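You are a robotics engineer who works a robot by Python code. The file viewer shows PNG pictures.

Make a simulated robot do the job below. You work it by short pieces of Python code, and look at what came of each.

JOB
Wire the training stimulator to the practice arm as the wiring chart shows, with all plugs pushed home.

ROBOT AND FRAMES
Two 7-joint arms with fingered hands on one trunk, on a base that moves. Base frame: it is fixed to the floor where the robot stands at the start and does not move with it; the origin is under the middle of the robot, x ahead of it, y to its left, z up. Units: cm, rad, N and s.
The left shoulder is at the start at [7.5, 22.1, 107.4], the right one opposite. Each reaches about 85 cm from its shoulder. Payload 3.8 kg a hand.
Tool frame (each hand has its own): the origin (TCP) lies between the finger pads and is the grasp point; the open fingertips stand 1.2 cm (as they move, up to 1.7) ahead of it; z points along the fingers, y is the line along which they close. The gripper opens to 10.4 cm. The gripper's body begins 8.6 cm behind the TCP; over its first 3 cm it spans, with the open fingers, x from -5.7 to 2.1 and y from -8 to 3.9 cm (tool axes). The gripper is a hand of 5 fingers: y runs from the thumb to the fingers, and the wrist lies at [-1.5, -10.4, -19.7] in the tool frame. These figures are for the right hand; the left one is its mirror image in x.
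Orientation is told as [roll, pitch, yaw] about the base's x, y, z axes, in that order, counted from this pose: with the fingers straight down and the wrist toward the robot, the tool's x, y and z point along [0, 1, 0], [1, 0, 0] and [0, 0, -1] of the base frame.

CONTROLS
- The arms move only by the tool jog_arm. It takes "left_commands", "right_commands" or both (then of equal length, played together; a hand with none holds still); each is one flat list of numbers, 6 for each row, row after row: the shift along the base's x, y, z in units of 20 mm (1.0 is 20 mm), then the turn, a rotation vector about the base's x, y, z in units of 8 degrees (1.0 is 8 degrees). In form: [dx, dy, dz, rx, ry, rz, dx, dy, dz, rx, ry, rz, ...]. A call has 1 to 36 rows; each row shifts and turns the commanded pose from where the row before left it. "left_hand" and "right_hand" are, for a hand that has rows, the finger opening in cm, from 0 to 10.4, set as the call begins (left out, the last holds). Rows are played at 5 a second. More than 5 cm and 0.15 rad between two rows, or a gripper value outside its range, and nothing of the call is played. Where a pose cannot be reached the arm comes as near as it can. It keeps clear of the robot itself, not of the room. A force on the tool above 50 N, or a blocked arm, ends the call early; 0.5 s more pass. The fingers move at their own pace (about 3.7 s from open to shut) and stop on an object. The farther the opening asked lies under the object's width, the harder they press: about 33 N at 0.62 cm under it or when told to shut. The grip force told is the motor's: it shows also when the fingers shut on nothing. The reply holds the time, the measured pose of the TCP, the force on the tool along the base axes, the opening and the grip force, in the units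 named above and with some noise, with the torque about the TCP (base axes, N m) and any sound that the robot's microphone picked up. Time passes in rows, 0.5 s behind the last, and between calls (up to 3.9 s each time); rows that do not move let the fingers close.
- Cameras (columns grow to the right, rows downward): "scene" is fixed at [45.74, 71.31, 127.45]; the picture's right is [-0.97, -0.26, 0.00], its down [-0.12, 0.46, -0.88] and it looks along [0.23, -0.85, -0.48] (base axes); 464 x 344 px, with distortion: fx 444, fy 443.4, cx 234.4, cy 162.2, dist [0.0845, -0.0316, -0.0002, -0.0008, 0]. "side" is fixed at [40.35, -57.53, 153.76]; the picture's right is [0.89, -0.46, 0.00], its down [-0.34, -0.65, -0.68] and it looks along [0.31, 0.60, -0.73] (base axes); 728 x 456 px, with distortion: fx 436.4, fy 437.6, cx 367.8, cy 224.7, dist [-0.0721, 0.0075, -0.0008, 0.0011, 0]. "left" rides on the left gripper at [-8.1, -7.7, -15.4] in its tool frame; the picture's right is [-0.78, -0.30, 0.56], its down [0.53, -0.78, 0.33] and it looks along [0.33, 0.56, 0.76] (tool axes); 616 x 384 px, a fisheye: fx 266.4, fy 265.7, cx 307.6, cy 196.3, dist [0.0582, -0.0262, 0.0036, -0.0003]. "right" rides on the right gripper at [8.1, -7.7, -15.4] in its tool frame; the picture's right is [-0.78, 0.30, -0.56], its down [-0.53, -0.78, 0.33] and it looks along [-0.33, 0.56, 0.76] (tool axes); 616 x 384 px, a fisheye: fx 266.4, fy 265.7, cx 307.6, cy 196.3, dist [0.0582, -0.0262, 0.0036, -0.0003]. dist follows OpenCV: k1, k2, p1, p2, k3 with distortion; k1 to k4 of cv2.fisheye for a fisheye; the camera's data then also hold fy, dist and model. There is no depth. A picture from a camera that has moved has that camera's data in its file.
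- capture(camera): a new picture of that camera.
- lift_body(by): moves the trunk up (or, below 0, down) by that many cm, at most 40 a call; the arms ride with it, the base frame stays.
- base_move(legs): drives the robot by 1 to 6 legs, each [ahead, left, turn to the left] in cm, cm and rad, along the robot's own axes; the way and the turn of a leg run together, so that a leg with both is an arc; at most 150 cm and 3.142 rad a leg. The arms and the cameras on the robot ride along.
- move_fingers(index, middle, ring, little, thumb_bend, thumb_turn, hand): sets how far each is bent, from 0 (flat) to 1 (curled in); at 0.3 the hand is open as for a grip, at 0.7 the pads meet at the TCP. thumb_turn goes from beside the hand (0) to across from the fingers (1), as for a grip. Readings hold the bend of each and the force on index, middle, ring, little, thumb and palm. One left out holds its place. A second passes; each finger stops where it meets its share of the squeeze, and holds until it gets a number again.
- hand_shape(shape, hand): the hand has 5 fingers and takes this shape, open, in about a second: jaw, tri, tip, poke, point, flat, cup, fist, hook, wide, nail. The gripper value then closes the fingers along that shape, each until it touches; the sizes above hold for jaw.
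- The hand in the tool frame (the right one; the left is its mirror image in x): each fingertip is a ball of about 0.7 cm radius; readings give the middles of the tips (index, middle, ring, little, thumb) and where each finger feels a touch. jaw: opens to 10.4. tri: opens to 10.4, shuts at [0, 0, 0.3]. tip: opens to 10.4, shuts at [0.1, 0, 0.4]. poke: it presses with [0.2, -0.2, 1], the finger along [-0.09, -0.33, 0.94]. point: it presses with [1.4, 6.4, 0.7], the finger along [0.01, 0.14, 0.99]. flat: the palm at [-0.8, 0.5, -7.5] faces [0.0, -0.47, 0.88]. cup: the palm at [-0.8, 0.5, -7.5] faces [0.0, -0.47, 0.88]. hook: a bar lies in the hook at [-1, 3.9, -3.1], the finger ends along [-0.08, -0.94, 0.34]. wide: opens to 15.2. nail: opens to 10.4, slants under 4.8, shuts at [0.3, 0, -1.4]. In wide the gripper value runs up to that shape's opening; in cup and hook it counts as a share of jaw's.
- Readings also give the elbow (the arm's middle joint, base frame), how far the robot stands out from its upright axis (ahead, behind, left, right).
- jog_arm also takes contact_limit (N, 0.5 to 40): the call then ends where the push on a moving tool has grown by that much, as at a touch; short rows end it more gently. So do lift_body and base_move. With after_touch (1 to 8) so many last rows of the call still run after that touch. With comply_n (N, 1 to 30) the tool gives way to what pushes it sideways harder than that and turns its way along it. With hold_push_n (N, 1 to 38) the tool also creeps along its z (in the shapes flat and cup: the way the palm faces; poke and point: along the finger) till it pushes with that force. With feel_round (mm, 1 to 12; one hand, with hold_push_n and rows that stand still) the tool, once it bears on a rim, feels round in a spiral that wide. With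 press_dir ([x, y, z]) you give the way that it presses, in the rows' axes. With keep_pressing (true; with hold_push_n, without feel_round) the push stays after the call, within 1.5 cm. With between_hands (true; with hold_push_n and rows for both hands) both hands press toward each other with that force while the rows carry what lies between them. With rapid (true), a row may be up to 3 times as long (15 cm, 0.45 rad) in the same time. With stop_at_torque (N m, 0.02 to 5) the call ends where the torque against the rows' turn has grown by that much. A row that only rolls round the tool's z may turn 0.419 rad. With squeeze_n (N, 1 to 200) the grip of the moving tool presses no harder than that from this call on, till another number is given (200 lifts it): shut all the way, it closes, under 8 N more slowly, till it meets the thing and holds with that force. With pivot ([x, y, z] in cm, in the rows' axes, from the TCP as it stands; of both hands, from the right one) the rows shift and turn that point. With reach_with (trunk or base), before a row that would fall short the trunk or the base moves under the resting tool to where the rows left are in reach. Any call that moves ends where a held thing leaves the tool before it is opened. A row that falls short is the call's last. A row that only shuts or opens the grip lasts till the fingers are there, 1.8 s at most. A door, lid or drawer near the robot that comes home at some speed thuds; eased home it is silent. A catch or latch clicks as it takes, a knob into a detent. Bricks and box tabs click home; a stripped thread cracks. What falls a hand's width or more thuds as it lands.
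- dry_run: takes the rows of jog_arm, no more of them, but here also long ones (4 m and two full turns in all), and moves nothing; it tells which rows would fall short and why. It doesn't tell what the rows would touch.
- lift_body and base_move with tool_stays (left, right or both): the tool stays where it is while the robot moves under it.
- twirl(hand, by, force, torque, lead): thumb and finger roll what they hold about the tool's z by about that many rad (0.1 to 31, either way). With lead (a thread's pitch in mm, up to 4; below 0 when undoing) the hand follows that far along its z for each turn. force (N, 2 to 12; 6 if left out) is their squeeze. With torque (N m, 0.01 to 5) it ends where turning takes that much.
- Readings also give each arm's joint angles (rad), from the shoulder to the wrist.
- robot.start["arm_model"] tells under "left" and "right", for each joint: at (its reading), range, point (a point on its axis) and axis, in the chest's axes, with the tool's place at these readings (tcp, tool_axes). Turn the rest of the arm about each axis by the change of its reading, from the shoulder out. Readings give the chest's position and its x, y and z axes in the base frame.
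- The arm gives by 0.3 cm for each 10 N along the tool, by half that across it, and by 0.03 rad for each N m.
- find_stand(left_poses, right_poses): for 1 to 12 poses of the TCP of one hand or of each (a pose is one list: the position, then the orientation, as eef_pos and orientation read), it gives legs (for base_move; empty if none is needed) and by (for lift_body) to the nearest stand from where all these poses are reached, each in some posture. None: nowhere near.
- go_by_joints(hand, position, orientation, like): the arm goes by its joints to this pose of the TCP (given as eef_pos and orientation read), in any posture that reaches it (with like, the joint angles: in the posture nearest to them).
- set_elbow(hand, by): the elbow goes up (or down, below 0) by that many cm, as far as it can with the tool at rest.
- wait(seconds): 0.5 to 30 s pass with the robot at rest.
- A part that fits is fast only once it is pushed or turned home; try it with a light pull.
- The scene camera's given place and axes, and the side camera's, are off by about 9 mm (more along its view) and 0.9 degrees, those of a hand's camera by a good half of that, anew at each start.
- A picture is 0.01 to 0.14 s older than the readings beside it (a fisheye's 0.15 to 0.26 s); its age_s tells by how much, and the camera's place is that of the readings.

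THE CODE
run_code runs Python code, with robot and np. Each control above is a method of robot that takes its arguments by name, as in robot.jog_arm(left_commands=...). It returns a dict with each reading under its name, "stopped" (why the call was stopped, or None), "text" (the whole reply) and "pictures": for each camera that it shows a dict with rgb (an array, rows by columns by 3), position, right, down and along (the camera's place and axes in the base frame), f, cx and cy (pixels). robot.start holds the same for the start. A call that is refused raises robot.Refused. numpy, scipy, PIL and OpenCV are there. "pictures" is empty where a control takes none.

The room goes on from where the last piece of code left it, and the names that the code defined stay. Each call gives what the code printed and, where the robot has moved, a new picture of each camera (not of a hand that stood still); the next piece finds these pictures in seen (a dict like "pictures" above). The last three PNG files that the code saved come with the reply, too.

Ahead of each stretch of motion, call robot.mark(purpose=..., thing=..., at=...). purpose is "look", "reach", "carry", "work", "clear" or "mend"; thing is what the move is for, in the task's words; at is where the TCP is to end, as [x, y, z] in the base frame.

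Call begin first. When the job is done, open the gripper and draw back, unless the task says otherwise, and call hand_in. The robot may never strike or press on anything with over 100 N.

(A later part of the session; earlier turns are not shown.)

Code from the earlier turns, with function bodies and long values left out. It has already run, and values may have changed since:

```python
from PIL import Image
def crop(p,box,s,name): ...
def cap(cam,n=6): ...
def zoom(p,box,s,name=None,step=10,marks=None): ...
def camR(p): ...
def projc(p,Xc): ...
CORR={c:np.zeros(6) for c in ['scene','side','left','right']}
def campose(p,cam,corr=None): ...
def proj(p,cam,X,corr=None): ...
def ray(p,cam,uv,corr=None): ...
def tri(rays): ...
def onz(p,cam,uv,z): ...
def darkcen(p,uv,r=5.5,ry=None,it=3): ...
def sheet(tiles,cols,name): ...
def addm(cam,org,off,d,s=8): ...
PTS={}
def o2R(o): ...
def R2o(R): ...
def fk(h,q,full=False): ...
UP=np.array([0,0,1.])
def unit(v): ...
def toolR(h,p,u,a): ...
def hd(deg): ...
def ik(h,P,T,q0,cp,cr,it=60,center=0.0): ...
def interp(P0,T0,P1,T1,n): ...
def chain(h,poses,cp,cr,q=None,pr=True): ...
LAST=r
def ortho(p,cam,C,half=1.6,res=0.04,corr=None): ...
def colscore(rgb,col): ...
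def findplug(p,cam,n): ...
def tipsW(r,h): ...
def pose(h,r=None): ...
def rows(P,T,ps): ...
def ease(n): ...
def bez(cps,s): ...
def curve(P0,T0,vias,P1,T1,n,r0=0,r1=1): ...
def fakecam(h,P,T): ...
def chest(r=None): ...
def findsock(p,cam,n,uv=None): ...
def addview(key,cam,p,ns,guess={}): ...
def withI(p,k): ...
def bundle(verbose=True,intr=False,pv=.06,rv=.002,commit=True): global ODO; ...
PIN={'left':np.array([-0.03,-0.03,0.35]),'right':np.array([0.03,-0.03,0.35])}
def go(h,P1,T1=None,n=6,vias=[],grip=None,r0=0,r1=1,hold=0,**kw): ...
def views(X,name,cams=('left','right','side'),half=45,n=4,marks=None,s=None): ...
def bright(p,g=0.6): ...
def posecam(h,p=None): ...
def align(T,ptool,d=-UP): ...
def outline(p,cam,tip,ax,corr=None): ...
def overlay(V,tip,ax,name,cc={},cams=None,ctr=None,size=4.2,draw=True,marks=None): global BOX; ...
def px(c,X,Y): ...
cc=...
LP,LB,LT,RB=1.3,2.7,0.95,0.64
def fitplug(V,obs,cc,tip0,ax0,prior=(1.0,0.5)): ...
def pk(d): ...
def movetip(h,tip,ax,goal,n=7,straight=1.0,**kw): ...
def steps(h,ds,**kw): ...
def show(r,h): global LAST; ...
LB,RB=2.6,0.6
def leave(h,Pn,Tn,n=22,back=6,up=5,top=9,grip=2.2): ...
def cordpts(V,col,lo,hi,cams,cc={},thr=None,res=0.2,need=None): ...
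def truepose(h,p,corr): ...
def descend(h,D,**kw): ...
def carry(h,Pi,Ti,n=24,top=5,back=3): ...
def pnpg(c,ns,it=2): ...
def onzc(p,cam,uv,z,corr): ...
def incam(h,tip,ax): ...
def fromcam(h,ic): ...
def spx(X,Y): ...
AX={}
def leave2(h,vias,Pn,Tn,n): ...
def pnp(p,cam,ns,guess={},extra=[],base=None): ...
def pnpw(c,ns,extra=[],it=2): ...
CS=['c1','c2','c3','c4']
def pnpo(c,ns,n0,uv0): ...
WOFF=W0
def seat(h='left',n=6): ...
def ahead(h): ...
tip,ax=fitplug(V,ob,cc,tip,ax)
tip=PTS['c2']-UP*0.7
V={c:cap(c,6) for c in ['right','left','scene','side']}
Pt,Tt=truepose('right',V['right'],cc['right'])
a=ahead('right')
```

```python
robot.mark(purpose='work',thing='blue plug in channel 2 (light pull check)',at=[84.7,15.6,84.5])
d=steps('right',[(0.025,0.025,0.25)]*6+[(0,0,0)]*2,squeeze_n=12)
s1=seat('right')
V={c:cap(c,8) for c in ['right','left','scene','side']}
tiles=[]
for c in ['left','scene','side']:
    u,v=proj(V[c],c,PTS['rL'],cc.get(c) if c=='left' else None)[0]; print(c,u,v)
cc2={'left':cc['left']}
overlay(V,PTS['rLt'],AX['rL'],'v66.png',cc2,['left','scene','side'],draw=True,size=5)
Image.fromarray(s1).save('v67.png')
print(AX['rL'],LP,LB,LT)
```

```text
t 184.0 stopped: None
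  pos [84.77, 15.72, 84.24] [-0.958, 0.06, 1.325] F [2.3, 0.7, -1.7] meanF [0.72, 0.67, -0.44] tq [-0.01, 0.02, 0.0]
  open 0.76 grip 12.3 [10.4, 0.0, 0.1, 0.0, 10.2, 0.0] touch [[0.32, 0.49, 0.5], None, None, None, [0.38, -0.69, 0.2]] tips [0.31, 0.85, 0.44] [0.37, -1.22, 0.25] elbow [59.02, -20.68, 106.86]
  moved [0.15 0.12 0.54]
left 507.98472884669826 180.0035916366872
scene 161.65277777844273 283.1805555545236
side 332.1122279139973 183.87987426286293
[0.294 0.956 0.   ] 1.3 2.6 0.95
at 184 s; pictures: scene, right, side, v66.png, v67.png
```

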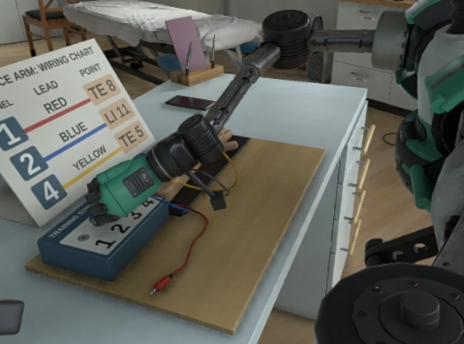

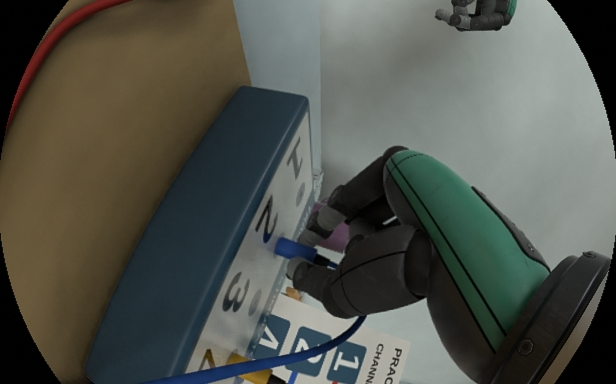

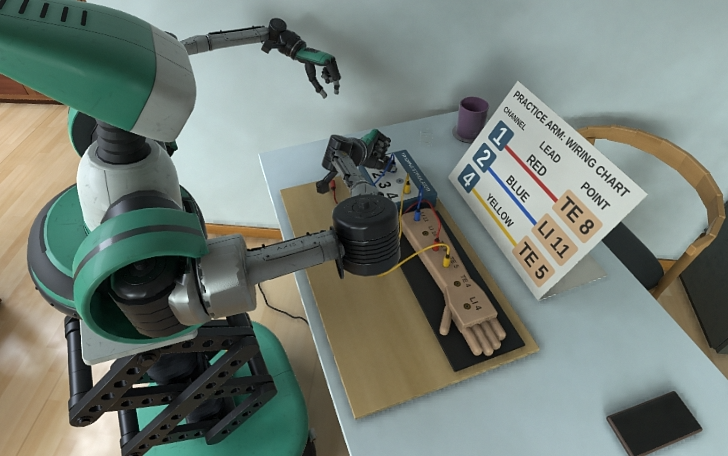

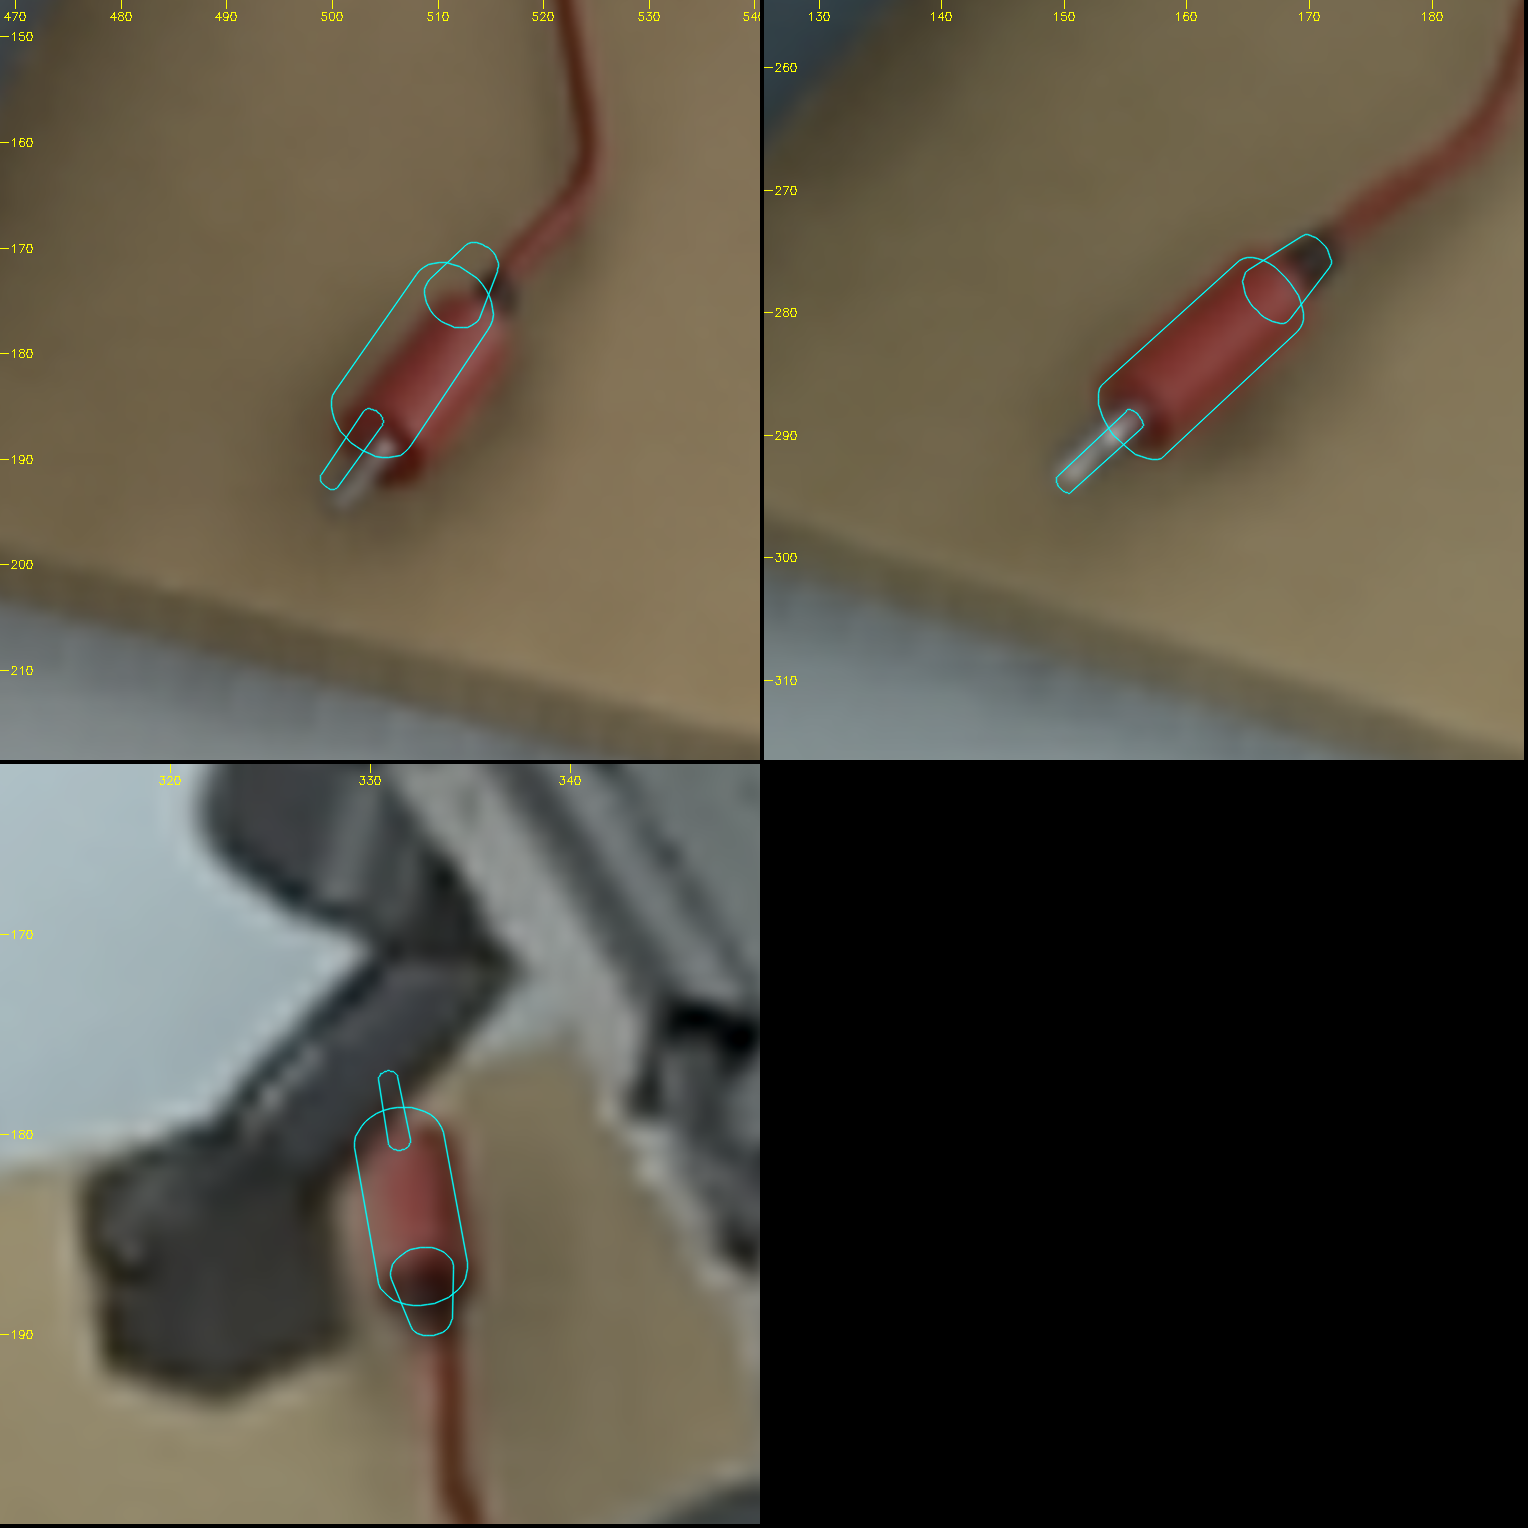

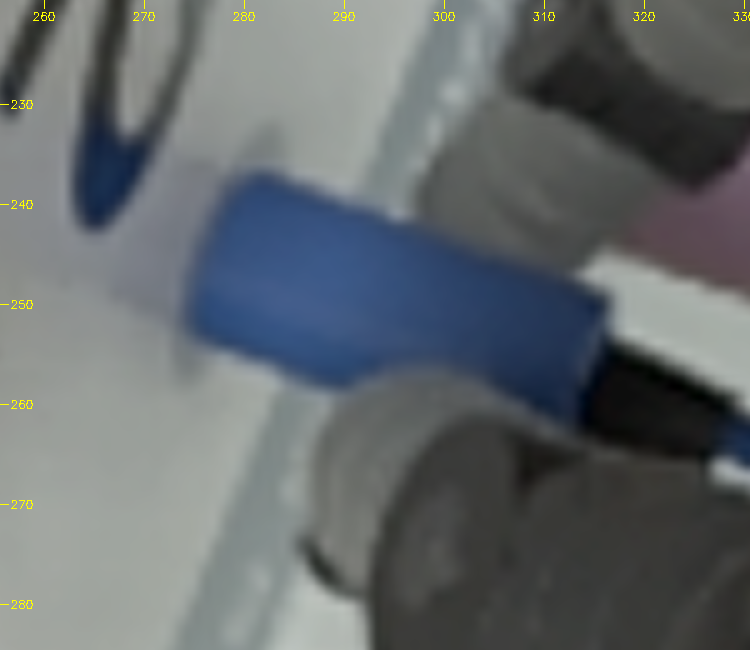

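```python
d=steps('right',[(0.02,0.02,0.22)]*2+[(0,0,0)]*2)
Image.fromarray(seat('right')).save('v68.png')
n='rL'; OFFP=np.array([-0.2,0.7,-0.2])
Tp=toolR('right',AX[n],UP,35); G=PTS[n]-AX[n]*0.3+UP*0.3-OFFP-Tp@PIN['right']
lr=leave('right',G+UP*2.4,Tp,n=19,back=8,up=5,top=9)
A=np.array(lr).reshape(-1,6); print(len(A),np.linalg.norm(A[:,:3],axis=1).max()*2,np.linalg.norm(A[:,3:],axis=1).max()*8)
print(np.round(pose('right')[0]+np.cumsum(A[:,:3],0)*2,1))
print(robot.dry_run(right_commands=lr)['text'])
```

```text
t 184.9 stopped: None
  pos [84.56, 15.69, 85.14] [-0.957, 0.058, 1.326] F [0.4, -0.4, -2.5] meanF [0.23, -0.21, -2.31] tq [0.0, -0.05, -0.02]
  open 0.64 grip 12.2 [10.9, 0.0, 0.0, 0.0, 10.7, 0.0] touch [[0.15, 0.41, 0.43], None, None, None, [0.31, -0.73, 0.18]] tips [0.07, 0.84, 0.38] [0.44, -1.29, 0.27] elbow [58.78, -20.8, 107.27]
  moved [-0.21 -0.03  0.9 ]
25 1.2212391248236363 8.244886073373419
[[84.6 15.7 85.1]
 [84.6 15.7 85.1]
 [84.6 15.7 85.1]
 [84.2 15.8 85.3]
 [83.3 16.  85.7]
 [82.3 16.4 86.3]
 [81.4 16.6 86.8]
 [80.5 16.9 87.4]
 [79.5 17.2 87.8]
 [78.6 17.6 88.3]
 [77.6 18.  88.6]
 [76.6 18.4 88.9]
 [75.6 18.8 89. ]
 [74.6 19.3 89. ]
 [73.6 19.8 88.7]
 [72.8 20.2 88.2]
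 [72.1 20.6 87.4]
 [71.6 20.9 86.5]
 [71.2 21.1 85.5]
 [71.  21.3 84.4]
 [70.8 21.4 83.3]
 [70.7 21.5 82.2]
 [70.7 21.5 81.4]
 [70.6 21.5 80.9]
 [70.6 21.5 80.6]]
every row is in reach
right fingertips at the last pose, as now bent (base frame): [[71.6, 21.6, 80.0], [69.3, 17.7, 84.7], [68.6, 16.0, 84.3], [68.2, 14.9, 84.0], [69.6, 22.4, 80.3]]
at 185 s; pictures: scene, right, side, v68.png
```

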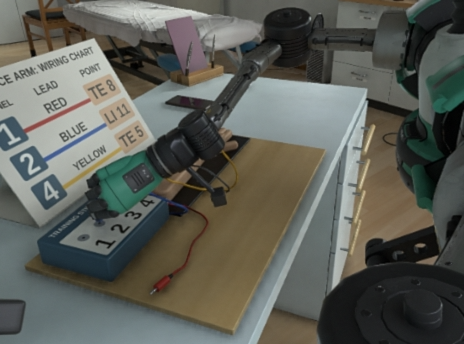

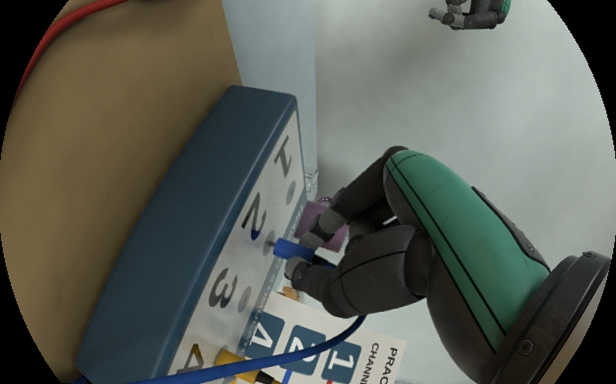

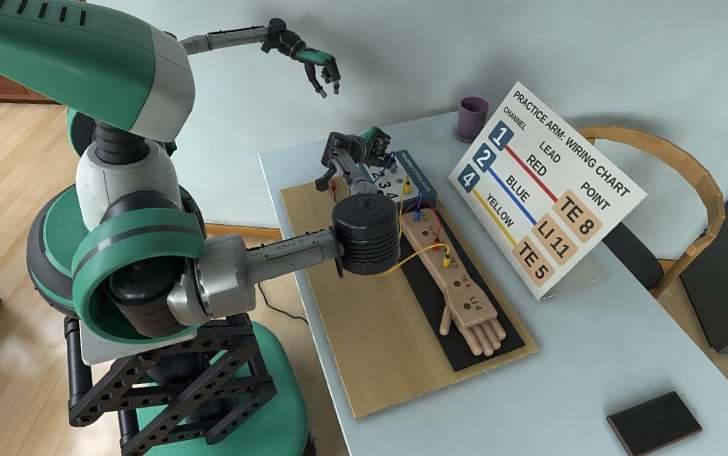

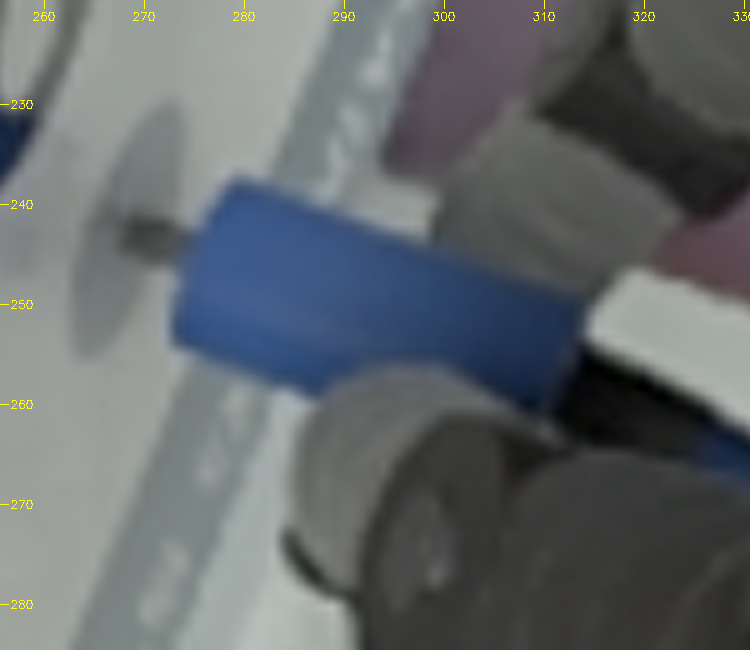

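```python
r=robot.capture(camera='right'); print(r['text'][:1500])
robot.mark(purpose='work',thing='blue plug at channel 2 (lift clear to seat it anew)',at=[84.6,15.65,86.0])
d=steps('right',[(0.02,-0.01,0.3),(0.02,-0.01,0.35),(0.01,-0.01,0.25),(0,0,0),(0,0,0)],squeeze_n=20)
print(ahead('right'))
V={c:cap(c,8) for c in ['right','left','scene','side']}
print(V['right']['_r']['right_eef_pos'] if 'right_eef_pos' in V['right']['_r'] else V['right']['_r'].keys())
cc['right']=CORR['right']+np.concatenate([camR(V['right']).T@WOFF,np.zeros(3)])
tip=PTS['c2']+UP*0.1
overlay(V,tip,ax,'v69.png',cc,['right','left','scene','side'],draw=False)
```

```text
taken
t 186.6 stopped: None
  pos [84.58, 15.57, 85.7] [-0.96, 0.061, 1.325] F [0.2, 0.1, 0.2] meanF [0.04, 0.04, 0.18] tq [0.01, -0.01, 0.04]
  open 0.44 grip 20.1 [19.7, 0.0, 0.0, 0.1, 19.7, 0.1] touch [[0.1, 0.46, 0.38], None, None, None, [0.12, -0.62, 0.28]] tips [0.14, 0.85, 0.41] [0.14, -1.22, 0.14] elbow [59.09, -20.61, 108.32]
 * heard: pop
  moved [ 0.02 -0.12  0.56]
0.062265000000000015
dict_keys(['stopped', 'text', 'taken'])
at 187 s; pictures: scene, right, side, v69.png
```

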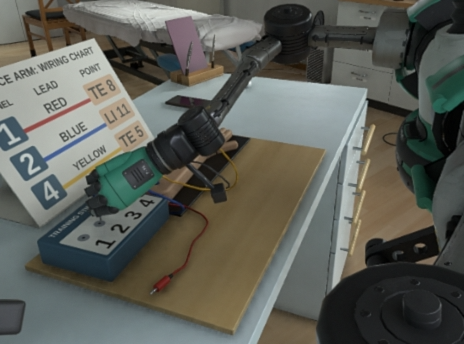

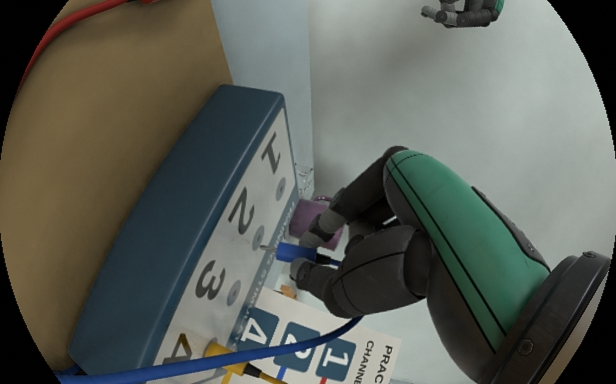

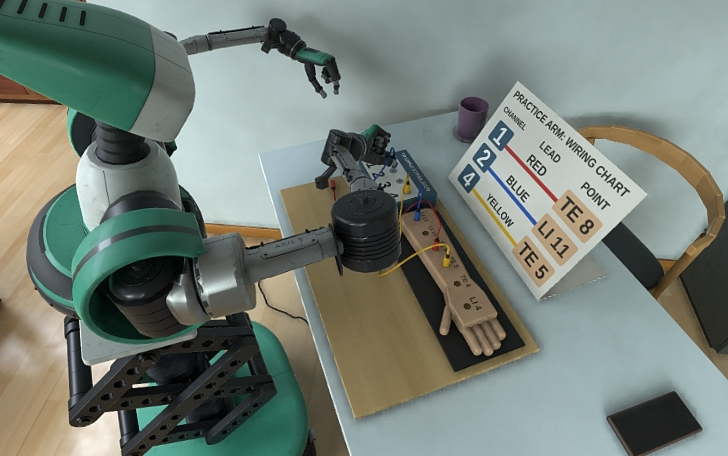

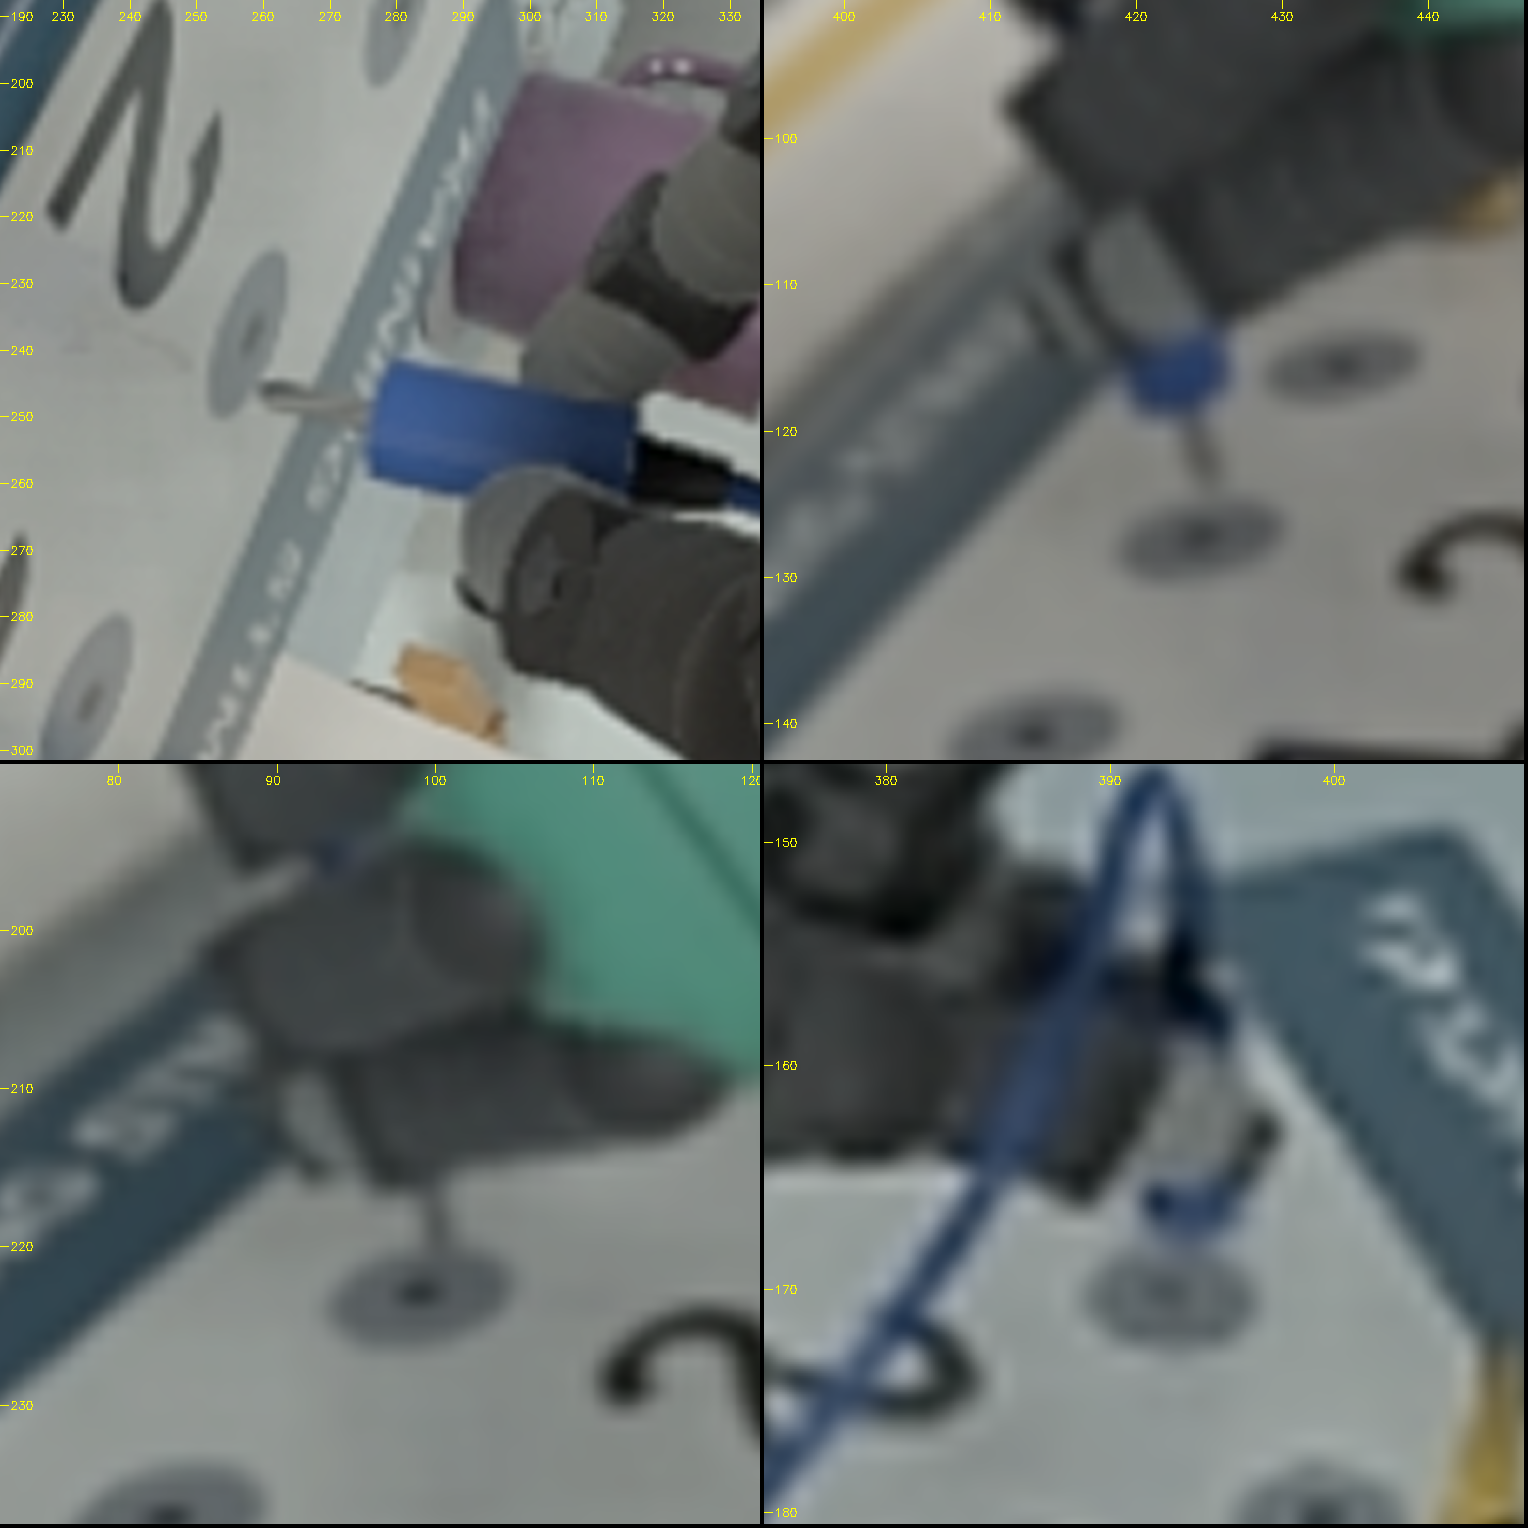

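```python
ob=pk(dict(right=[(262,389,'tip'),(365,413,'axis'),(636,453,'rear'),(420,364,'edge'),(500,377,'edge'),(400,485,'edge'),(450,493,'edge'),(620,398,'edge'),(725,478,'axis')],
 left=[(1214,488,'tip'),(1195,425,'axis'),(1124,385,'edge'),(1229,360,'edge')],scene=[(441,1258,'tip'),(430,1200,'axis')],side=[(1194,1215,'axis'),(1185,965,'axis')]))
u0=px('right',250,335)
pnpo('right',['c1','c2','c3'],'c2',u0); pnpw('left',['c1','c2','c3'],it=1)
tip,ax=fitplug(V,ob,cc,PTS['c2']+[0,-.4,.3],-UP)
print(tip-PTS['c2'],ax)
Pt,Tt=truepose('right',V['right'],cc['right']); print(Pt-pose('right')[0])
overlay(V,tip,ax,'v70.png',cc,['right','left','scene','side'],marks=[PTS[k] for k in CS])
```

```text
right shift world [-0.202  0.705 -0.246] [ 0.426  0.108 -0.298] post [[0.1, 0.2], [0.0, -0.2], [-0.1, 0.1]]
right shift world [-0.202  0.705 -0.246] [ 0.427  0.108 -0.298] post [[0.1, 0.2], [0.0, -0.2], [-0.1, 0.1]]
left shift world [-0.048  1.041  0.021] [ 0.354 -0.068 -0.529] post [[-0.3, -0.0], [-0.1, 0.1], [0.4, -0.1]]
fit res [ 0.2  1.3  0.3 -1.3  2.3 -0.  -0.3 -1.9 -1.6 -0.3  0.3 -0.1 -0.5  0.8  0.9 -1.   1.3 -1.3 -0.1  2.3  1. ] sd [0.053 0.026 0.031 0.011 0.039]
[-0.073 -0.535  0.414] [-0.05  -0.154 -0.987]
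[-0.186  0.61  -0.341]
at 187 s; pictures: v70.png
```

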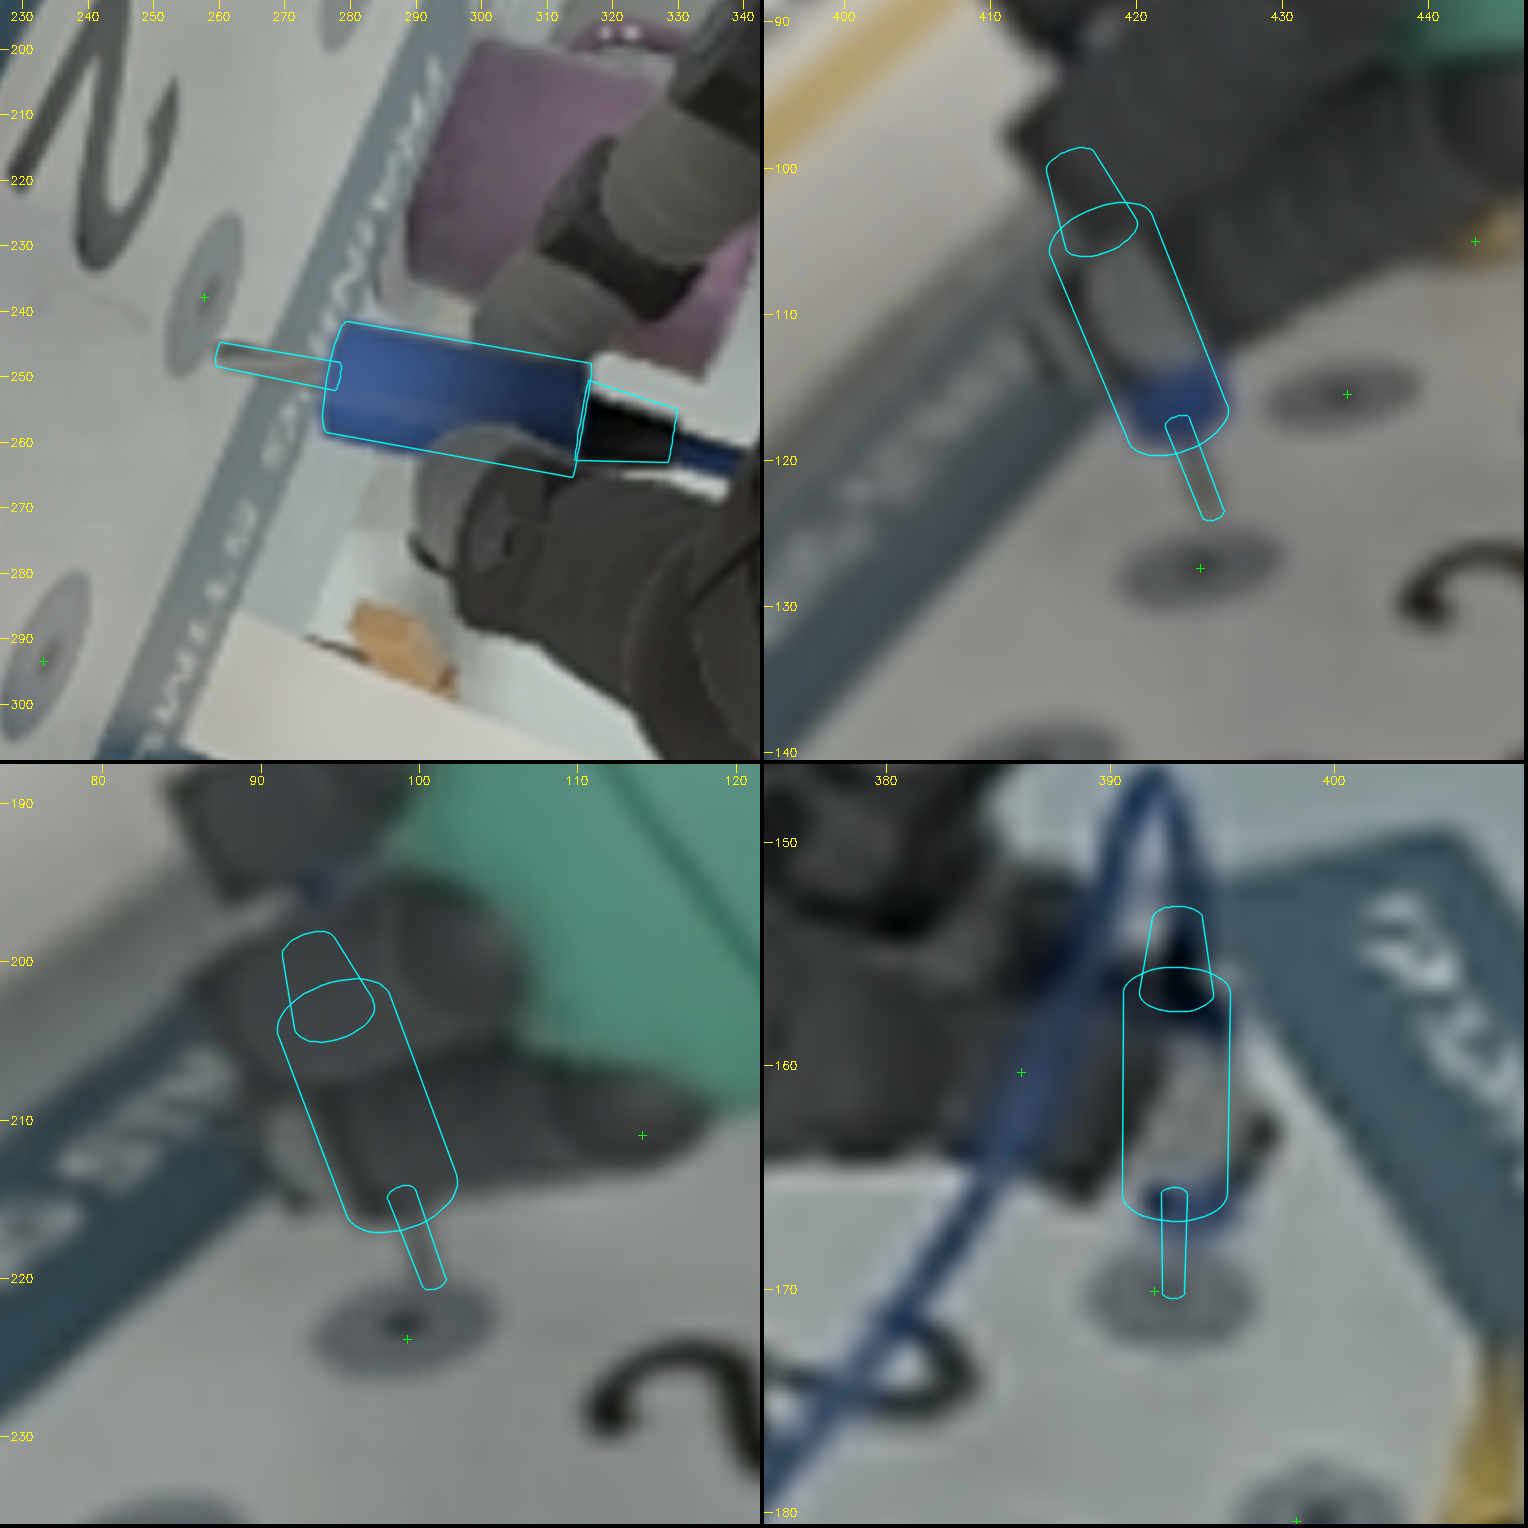

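```python
robot.mark(purpose='carry',thing='blue plug to channel 2',at=[84.5,15.75,85.7])
tip,ax=movetip('right',tip,ax,PTS['c2']+[0.02,0,0.35],n=5,straight=0.75)
print(tip-PTS['c2'],ax)
V={c:cap(c,8) for c in ['right','left','scene','side']}
overlay(V,tip,ax,'v71.png',cc,['right','left','scene','side'],draw=False)
```

```text
t 188.1 stopped: None
  pos [84.7, 15.63, 85.66] [-0.97, -0.065, 1.324] F [-1.0, -0.1, -0.5] meanF None tq [0.02, 0.01, 0.0]
  open 0.44 grip 20.0 [19.6, 0.1, 0.1, 0.0, 19.7, 0.1] touch [[0.04, 0.49, 0.41], None, None, None, [0.09, -0.65, 0.26]] tips [0.14, 0.85, 0.41] [0.14, -1.22, 0.14] elbow [58.73, -22.01, 105.87]
  err [ 0.16  -0.063  0.05 ] [ 0.216 -0.168 -0.064] pinch [84.96  15.549 85.436]
[ 0.19  -0.05   0.402] [-0.01  -0.035 -0.999]
at 188 s; pictures: scene, right, side, v71.png
```

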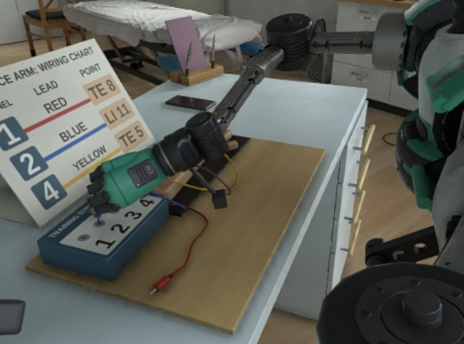

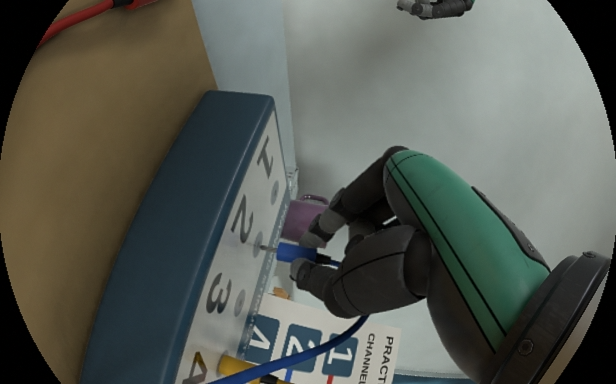

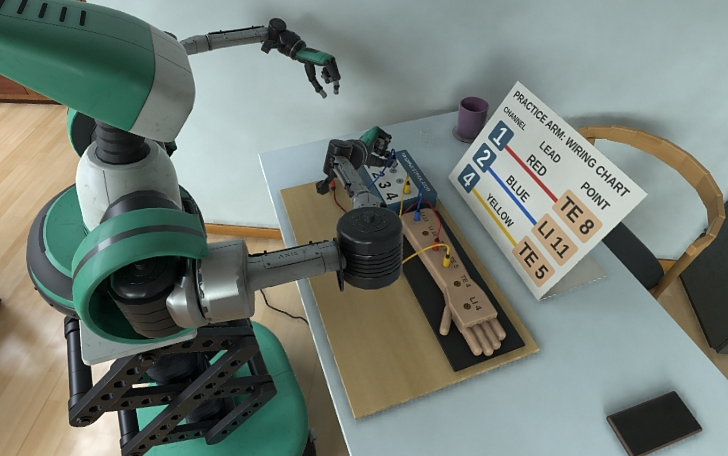

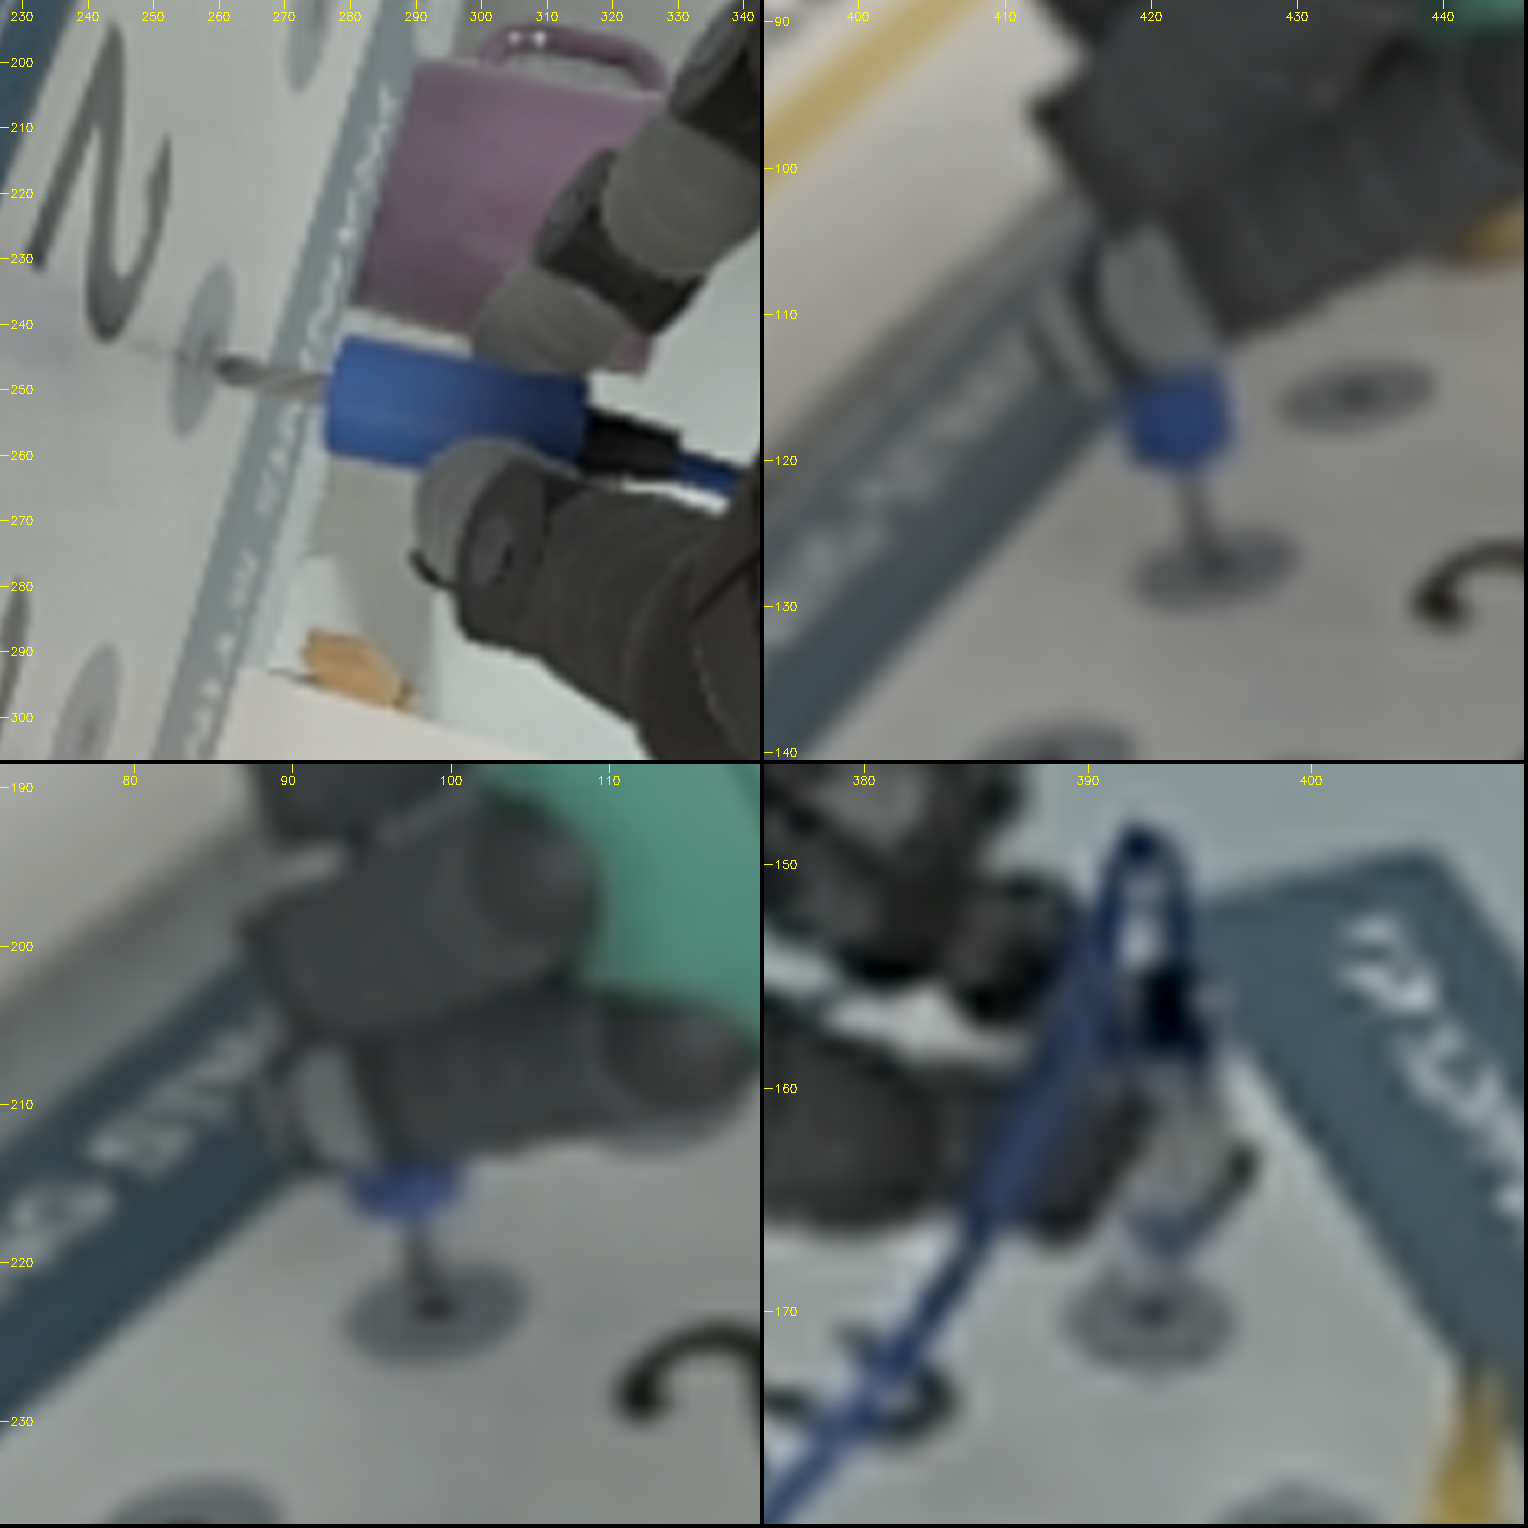

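```python
robot.mark(purpose='work',thing='blue plug into channel 2',at=[84.55,15.5,83.3])
d=steps('right',[(-0.03,0,-0.25),(-0.02,0,-0.25),(0,0,-0.25),(0,0,-0.25)],contact_limit=7)
if LAST['stopped'] is None and d[2]<-0.8:
    d=steps('right',[(-0.012,-0.018,-0.2)]*9+[(0,0,0)]*2,contact_limit=22)
print(ahead('right'))
Image.fromarray(seat('right')).save('v72.png')
print(LAST['text'])
```

```text
t 189.4 stopped: None
  pos [84.54, 15.63, 84.74] [-0.964, -0.064, 1.326] F [-0.4, 2.1, 3.8] meanF None tq [0.03, -0.02, -0.01]
  open 0.44 grip 20.4 [20.5, 0.0, 0.0, 0.0, 19.0, 0.0] touch [[0.12, 0.57, 0.43], None, None, None, [0.0, -0.69, 0.34]] tips [0.14, 0.85, 0.41] [-0.06, -1.16, 0.14] elbow [58.81, -22.15, 105.47]
  moved [-0.16  0.   -0.92]
t 191.7 stopped: None
  pos [84.45, 15.65, 83.63] [-0.974, -0.074, 1.328] F [1.0, 3.0, 15.9] meanF [0.85, 2.84, 15.34] tq [0.08, -0.06, -0.01]
  open 0.43 grip 20.0 [21.1, 0.0, 0.1, 0.0, 18.9, 0.0] touch [[0.13, 0.58, 0.44], None, None, None, [-0.23, -0.59, 0.2]] tips [0.13, 0.94, 0.47] [-0.28, -1.09, 0.26] elbow [58.63, -22.36, 104.23]
 * heard: snap
  moved [-0.09  0.02 -1.11]
-0.05120499999999999
time: 191.7
left_eef_pos: [80.9, 45.75, 89.87]
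left_orientation: [-0.271, -0.415, -0.7]
left_contact_force: [0.8, -0.3, -0.6]
left_mean force: [0.0, -0.04, 0.17]
left_wrist_torque: [0.03, 0.01, -0.03]
left_opening: 2.37
left_finger_force: 0.1
left_shape: tip
left_bend: [0.6, 0.93, 0.95, 0.96, 0.6, 1.0]
left_finger forces: [0.0, 0.1, 0.0, 0.1, 0.0, 0.0]
left_fingertips: [[-0.07, 1.92, 0.45], [0.85, -0.4, -4.69], [2.44, -0.68, -5.5], [3.66, -0.84, -6.15], [-0.04, -2.0, 0.23]]
left_joint angles: [1.759, 1.304, -1.677, 1.161, 2.717, -1.082, -1.185]
left_elbow: [40.53, 54.42, 107.06]
right_eef_pos: [84.45, 15.65, 83.63]
right_orientation: [-0.974, -0.074, 1.328]
right_contact_force: [1.0, 3.0, 15.9]
right_mean force: [0.85, 2.84, 15.34]
right_wrist_torque: [0.08, -0.06, -0.01]
right_opening: 0.43
right_finger_force: 20.0
right_shape: tip
right_bend: [0.66, 1.0, 1.0, 1.0, 0.66, 1.0]
right_finger forces: [21.1, 0.0, 0.1, 0.0, 18.9, 0.0]
right_fingertips: [[0.13, 0.94, 0.47], [-0.79, -0.2, -5.9], [-2.42, -0.42, -6.64], [-3.67, -0.52, -7.0], [-0.28, -1.09, 0.26]]
right_touch: [[0.13, 0.58, 0.44], -, -, -, [-0.23, -0.59, 0.2]]
right_joint angles: [1.709, 0.264, -1.827, 1.641, 0.211, -0.838, 0.443]
right_elbow: [58.63, -22.36, 104.23]
right joints allow a turn about the tool's z of: [2.094, -1.92]
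trunk travel left (down, up): [-16.2, 29.5]
robot x, y, heading: [22.66, 4.99, -0.001]
stands out: [63.7, 38.1, 63.4, 36.3]
chest position: [25.83, 4.89, 108.48]
chest axes: [[0.9747, -0.0018, -0.2234], [0.0018, 1.0, -0.0001], [0.2234, -0.0003, 0.9747]]
heard: snap
at 192 s; pictures: scene, right, side, v72.png
```

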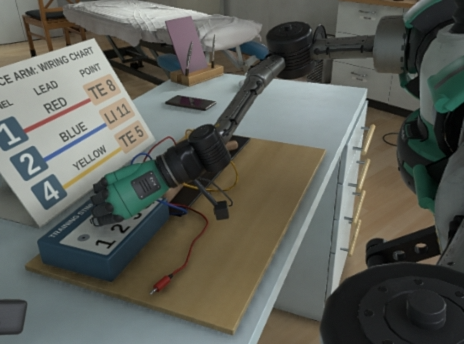

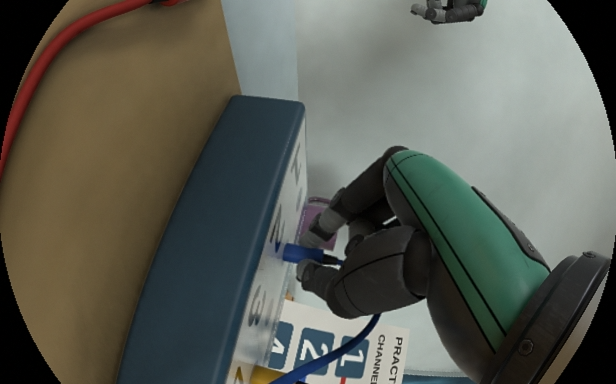

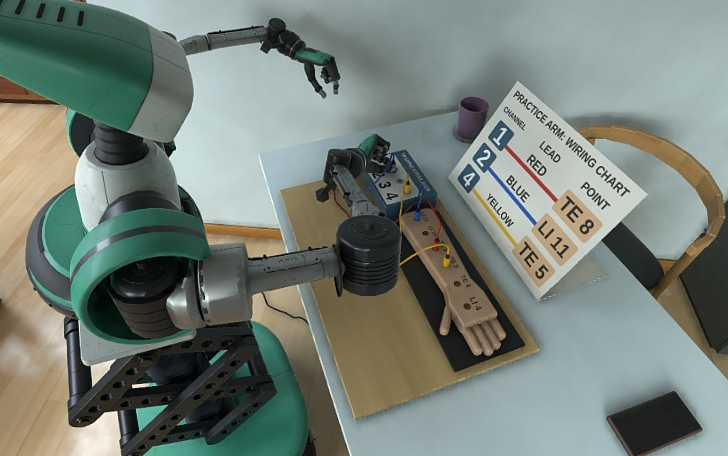

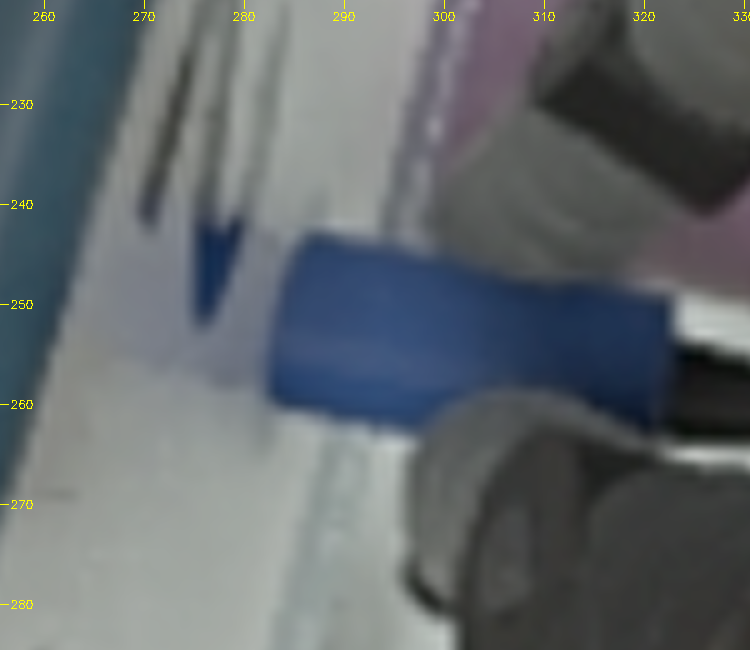

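```python
robot.mark(purpose='work',thing='blue plug in channel 2 (light pull check)',at=[84.55,15.7,84.3])
d=steps('right',[(0.02,0.035,0.3)]*4+[(0,0,0)]*2)
print(ahead('right'))
Image.fromarray(seat('right')).save('v73.png')
```

```text
t 193.0 stopped: None
  pos [84.53, 15.57, 83.83] [-0.963, -0.06, 1.325] F [0.1, 0.4, -0.8] meanF [-0.32, 0.52, 0.0] tq [0.0, 0.03, -0.01]
  open 0.47 grip 19.9 [19.8, 0.0, 0.0, 0.1, 19.7, 0.0] touch [[0.11, 0.51, 0.43], None, None, None, [-0.05, -0.71, 0.34]] tips [0.12, 0.87, 0.34] [0.01, -1.18, 0.16] elbow [58.66, -21.88, 105.12]
  moved [ 0.08 -0.08  0.2 ]
0.13065499999999997
at 193 s; pictures: scene, side, v73.png
```

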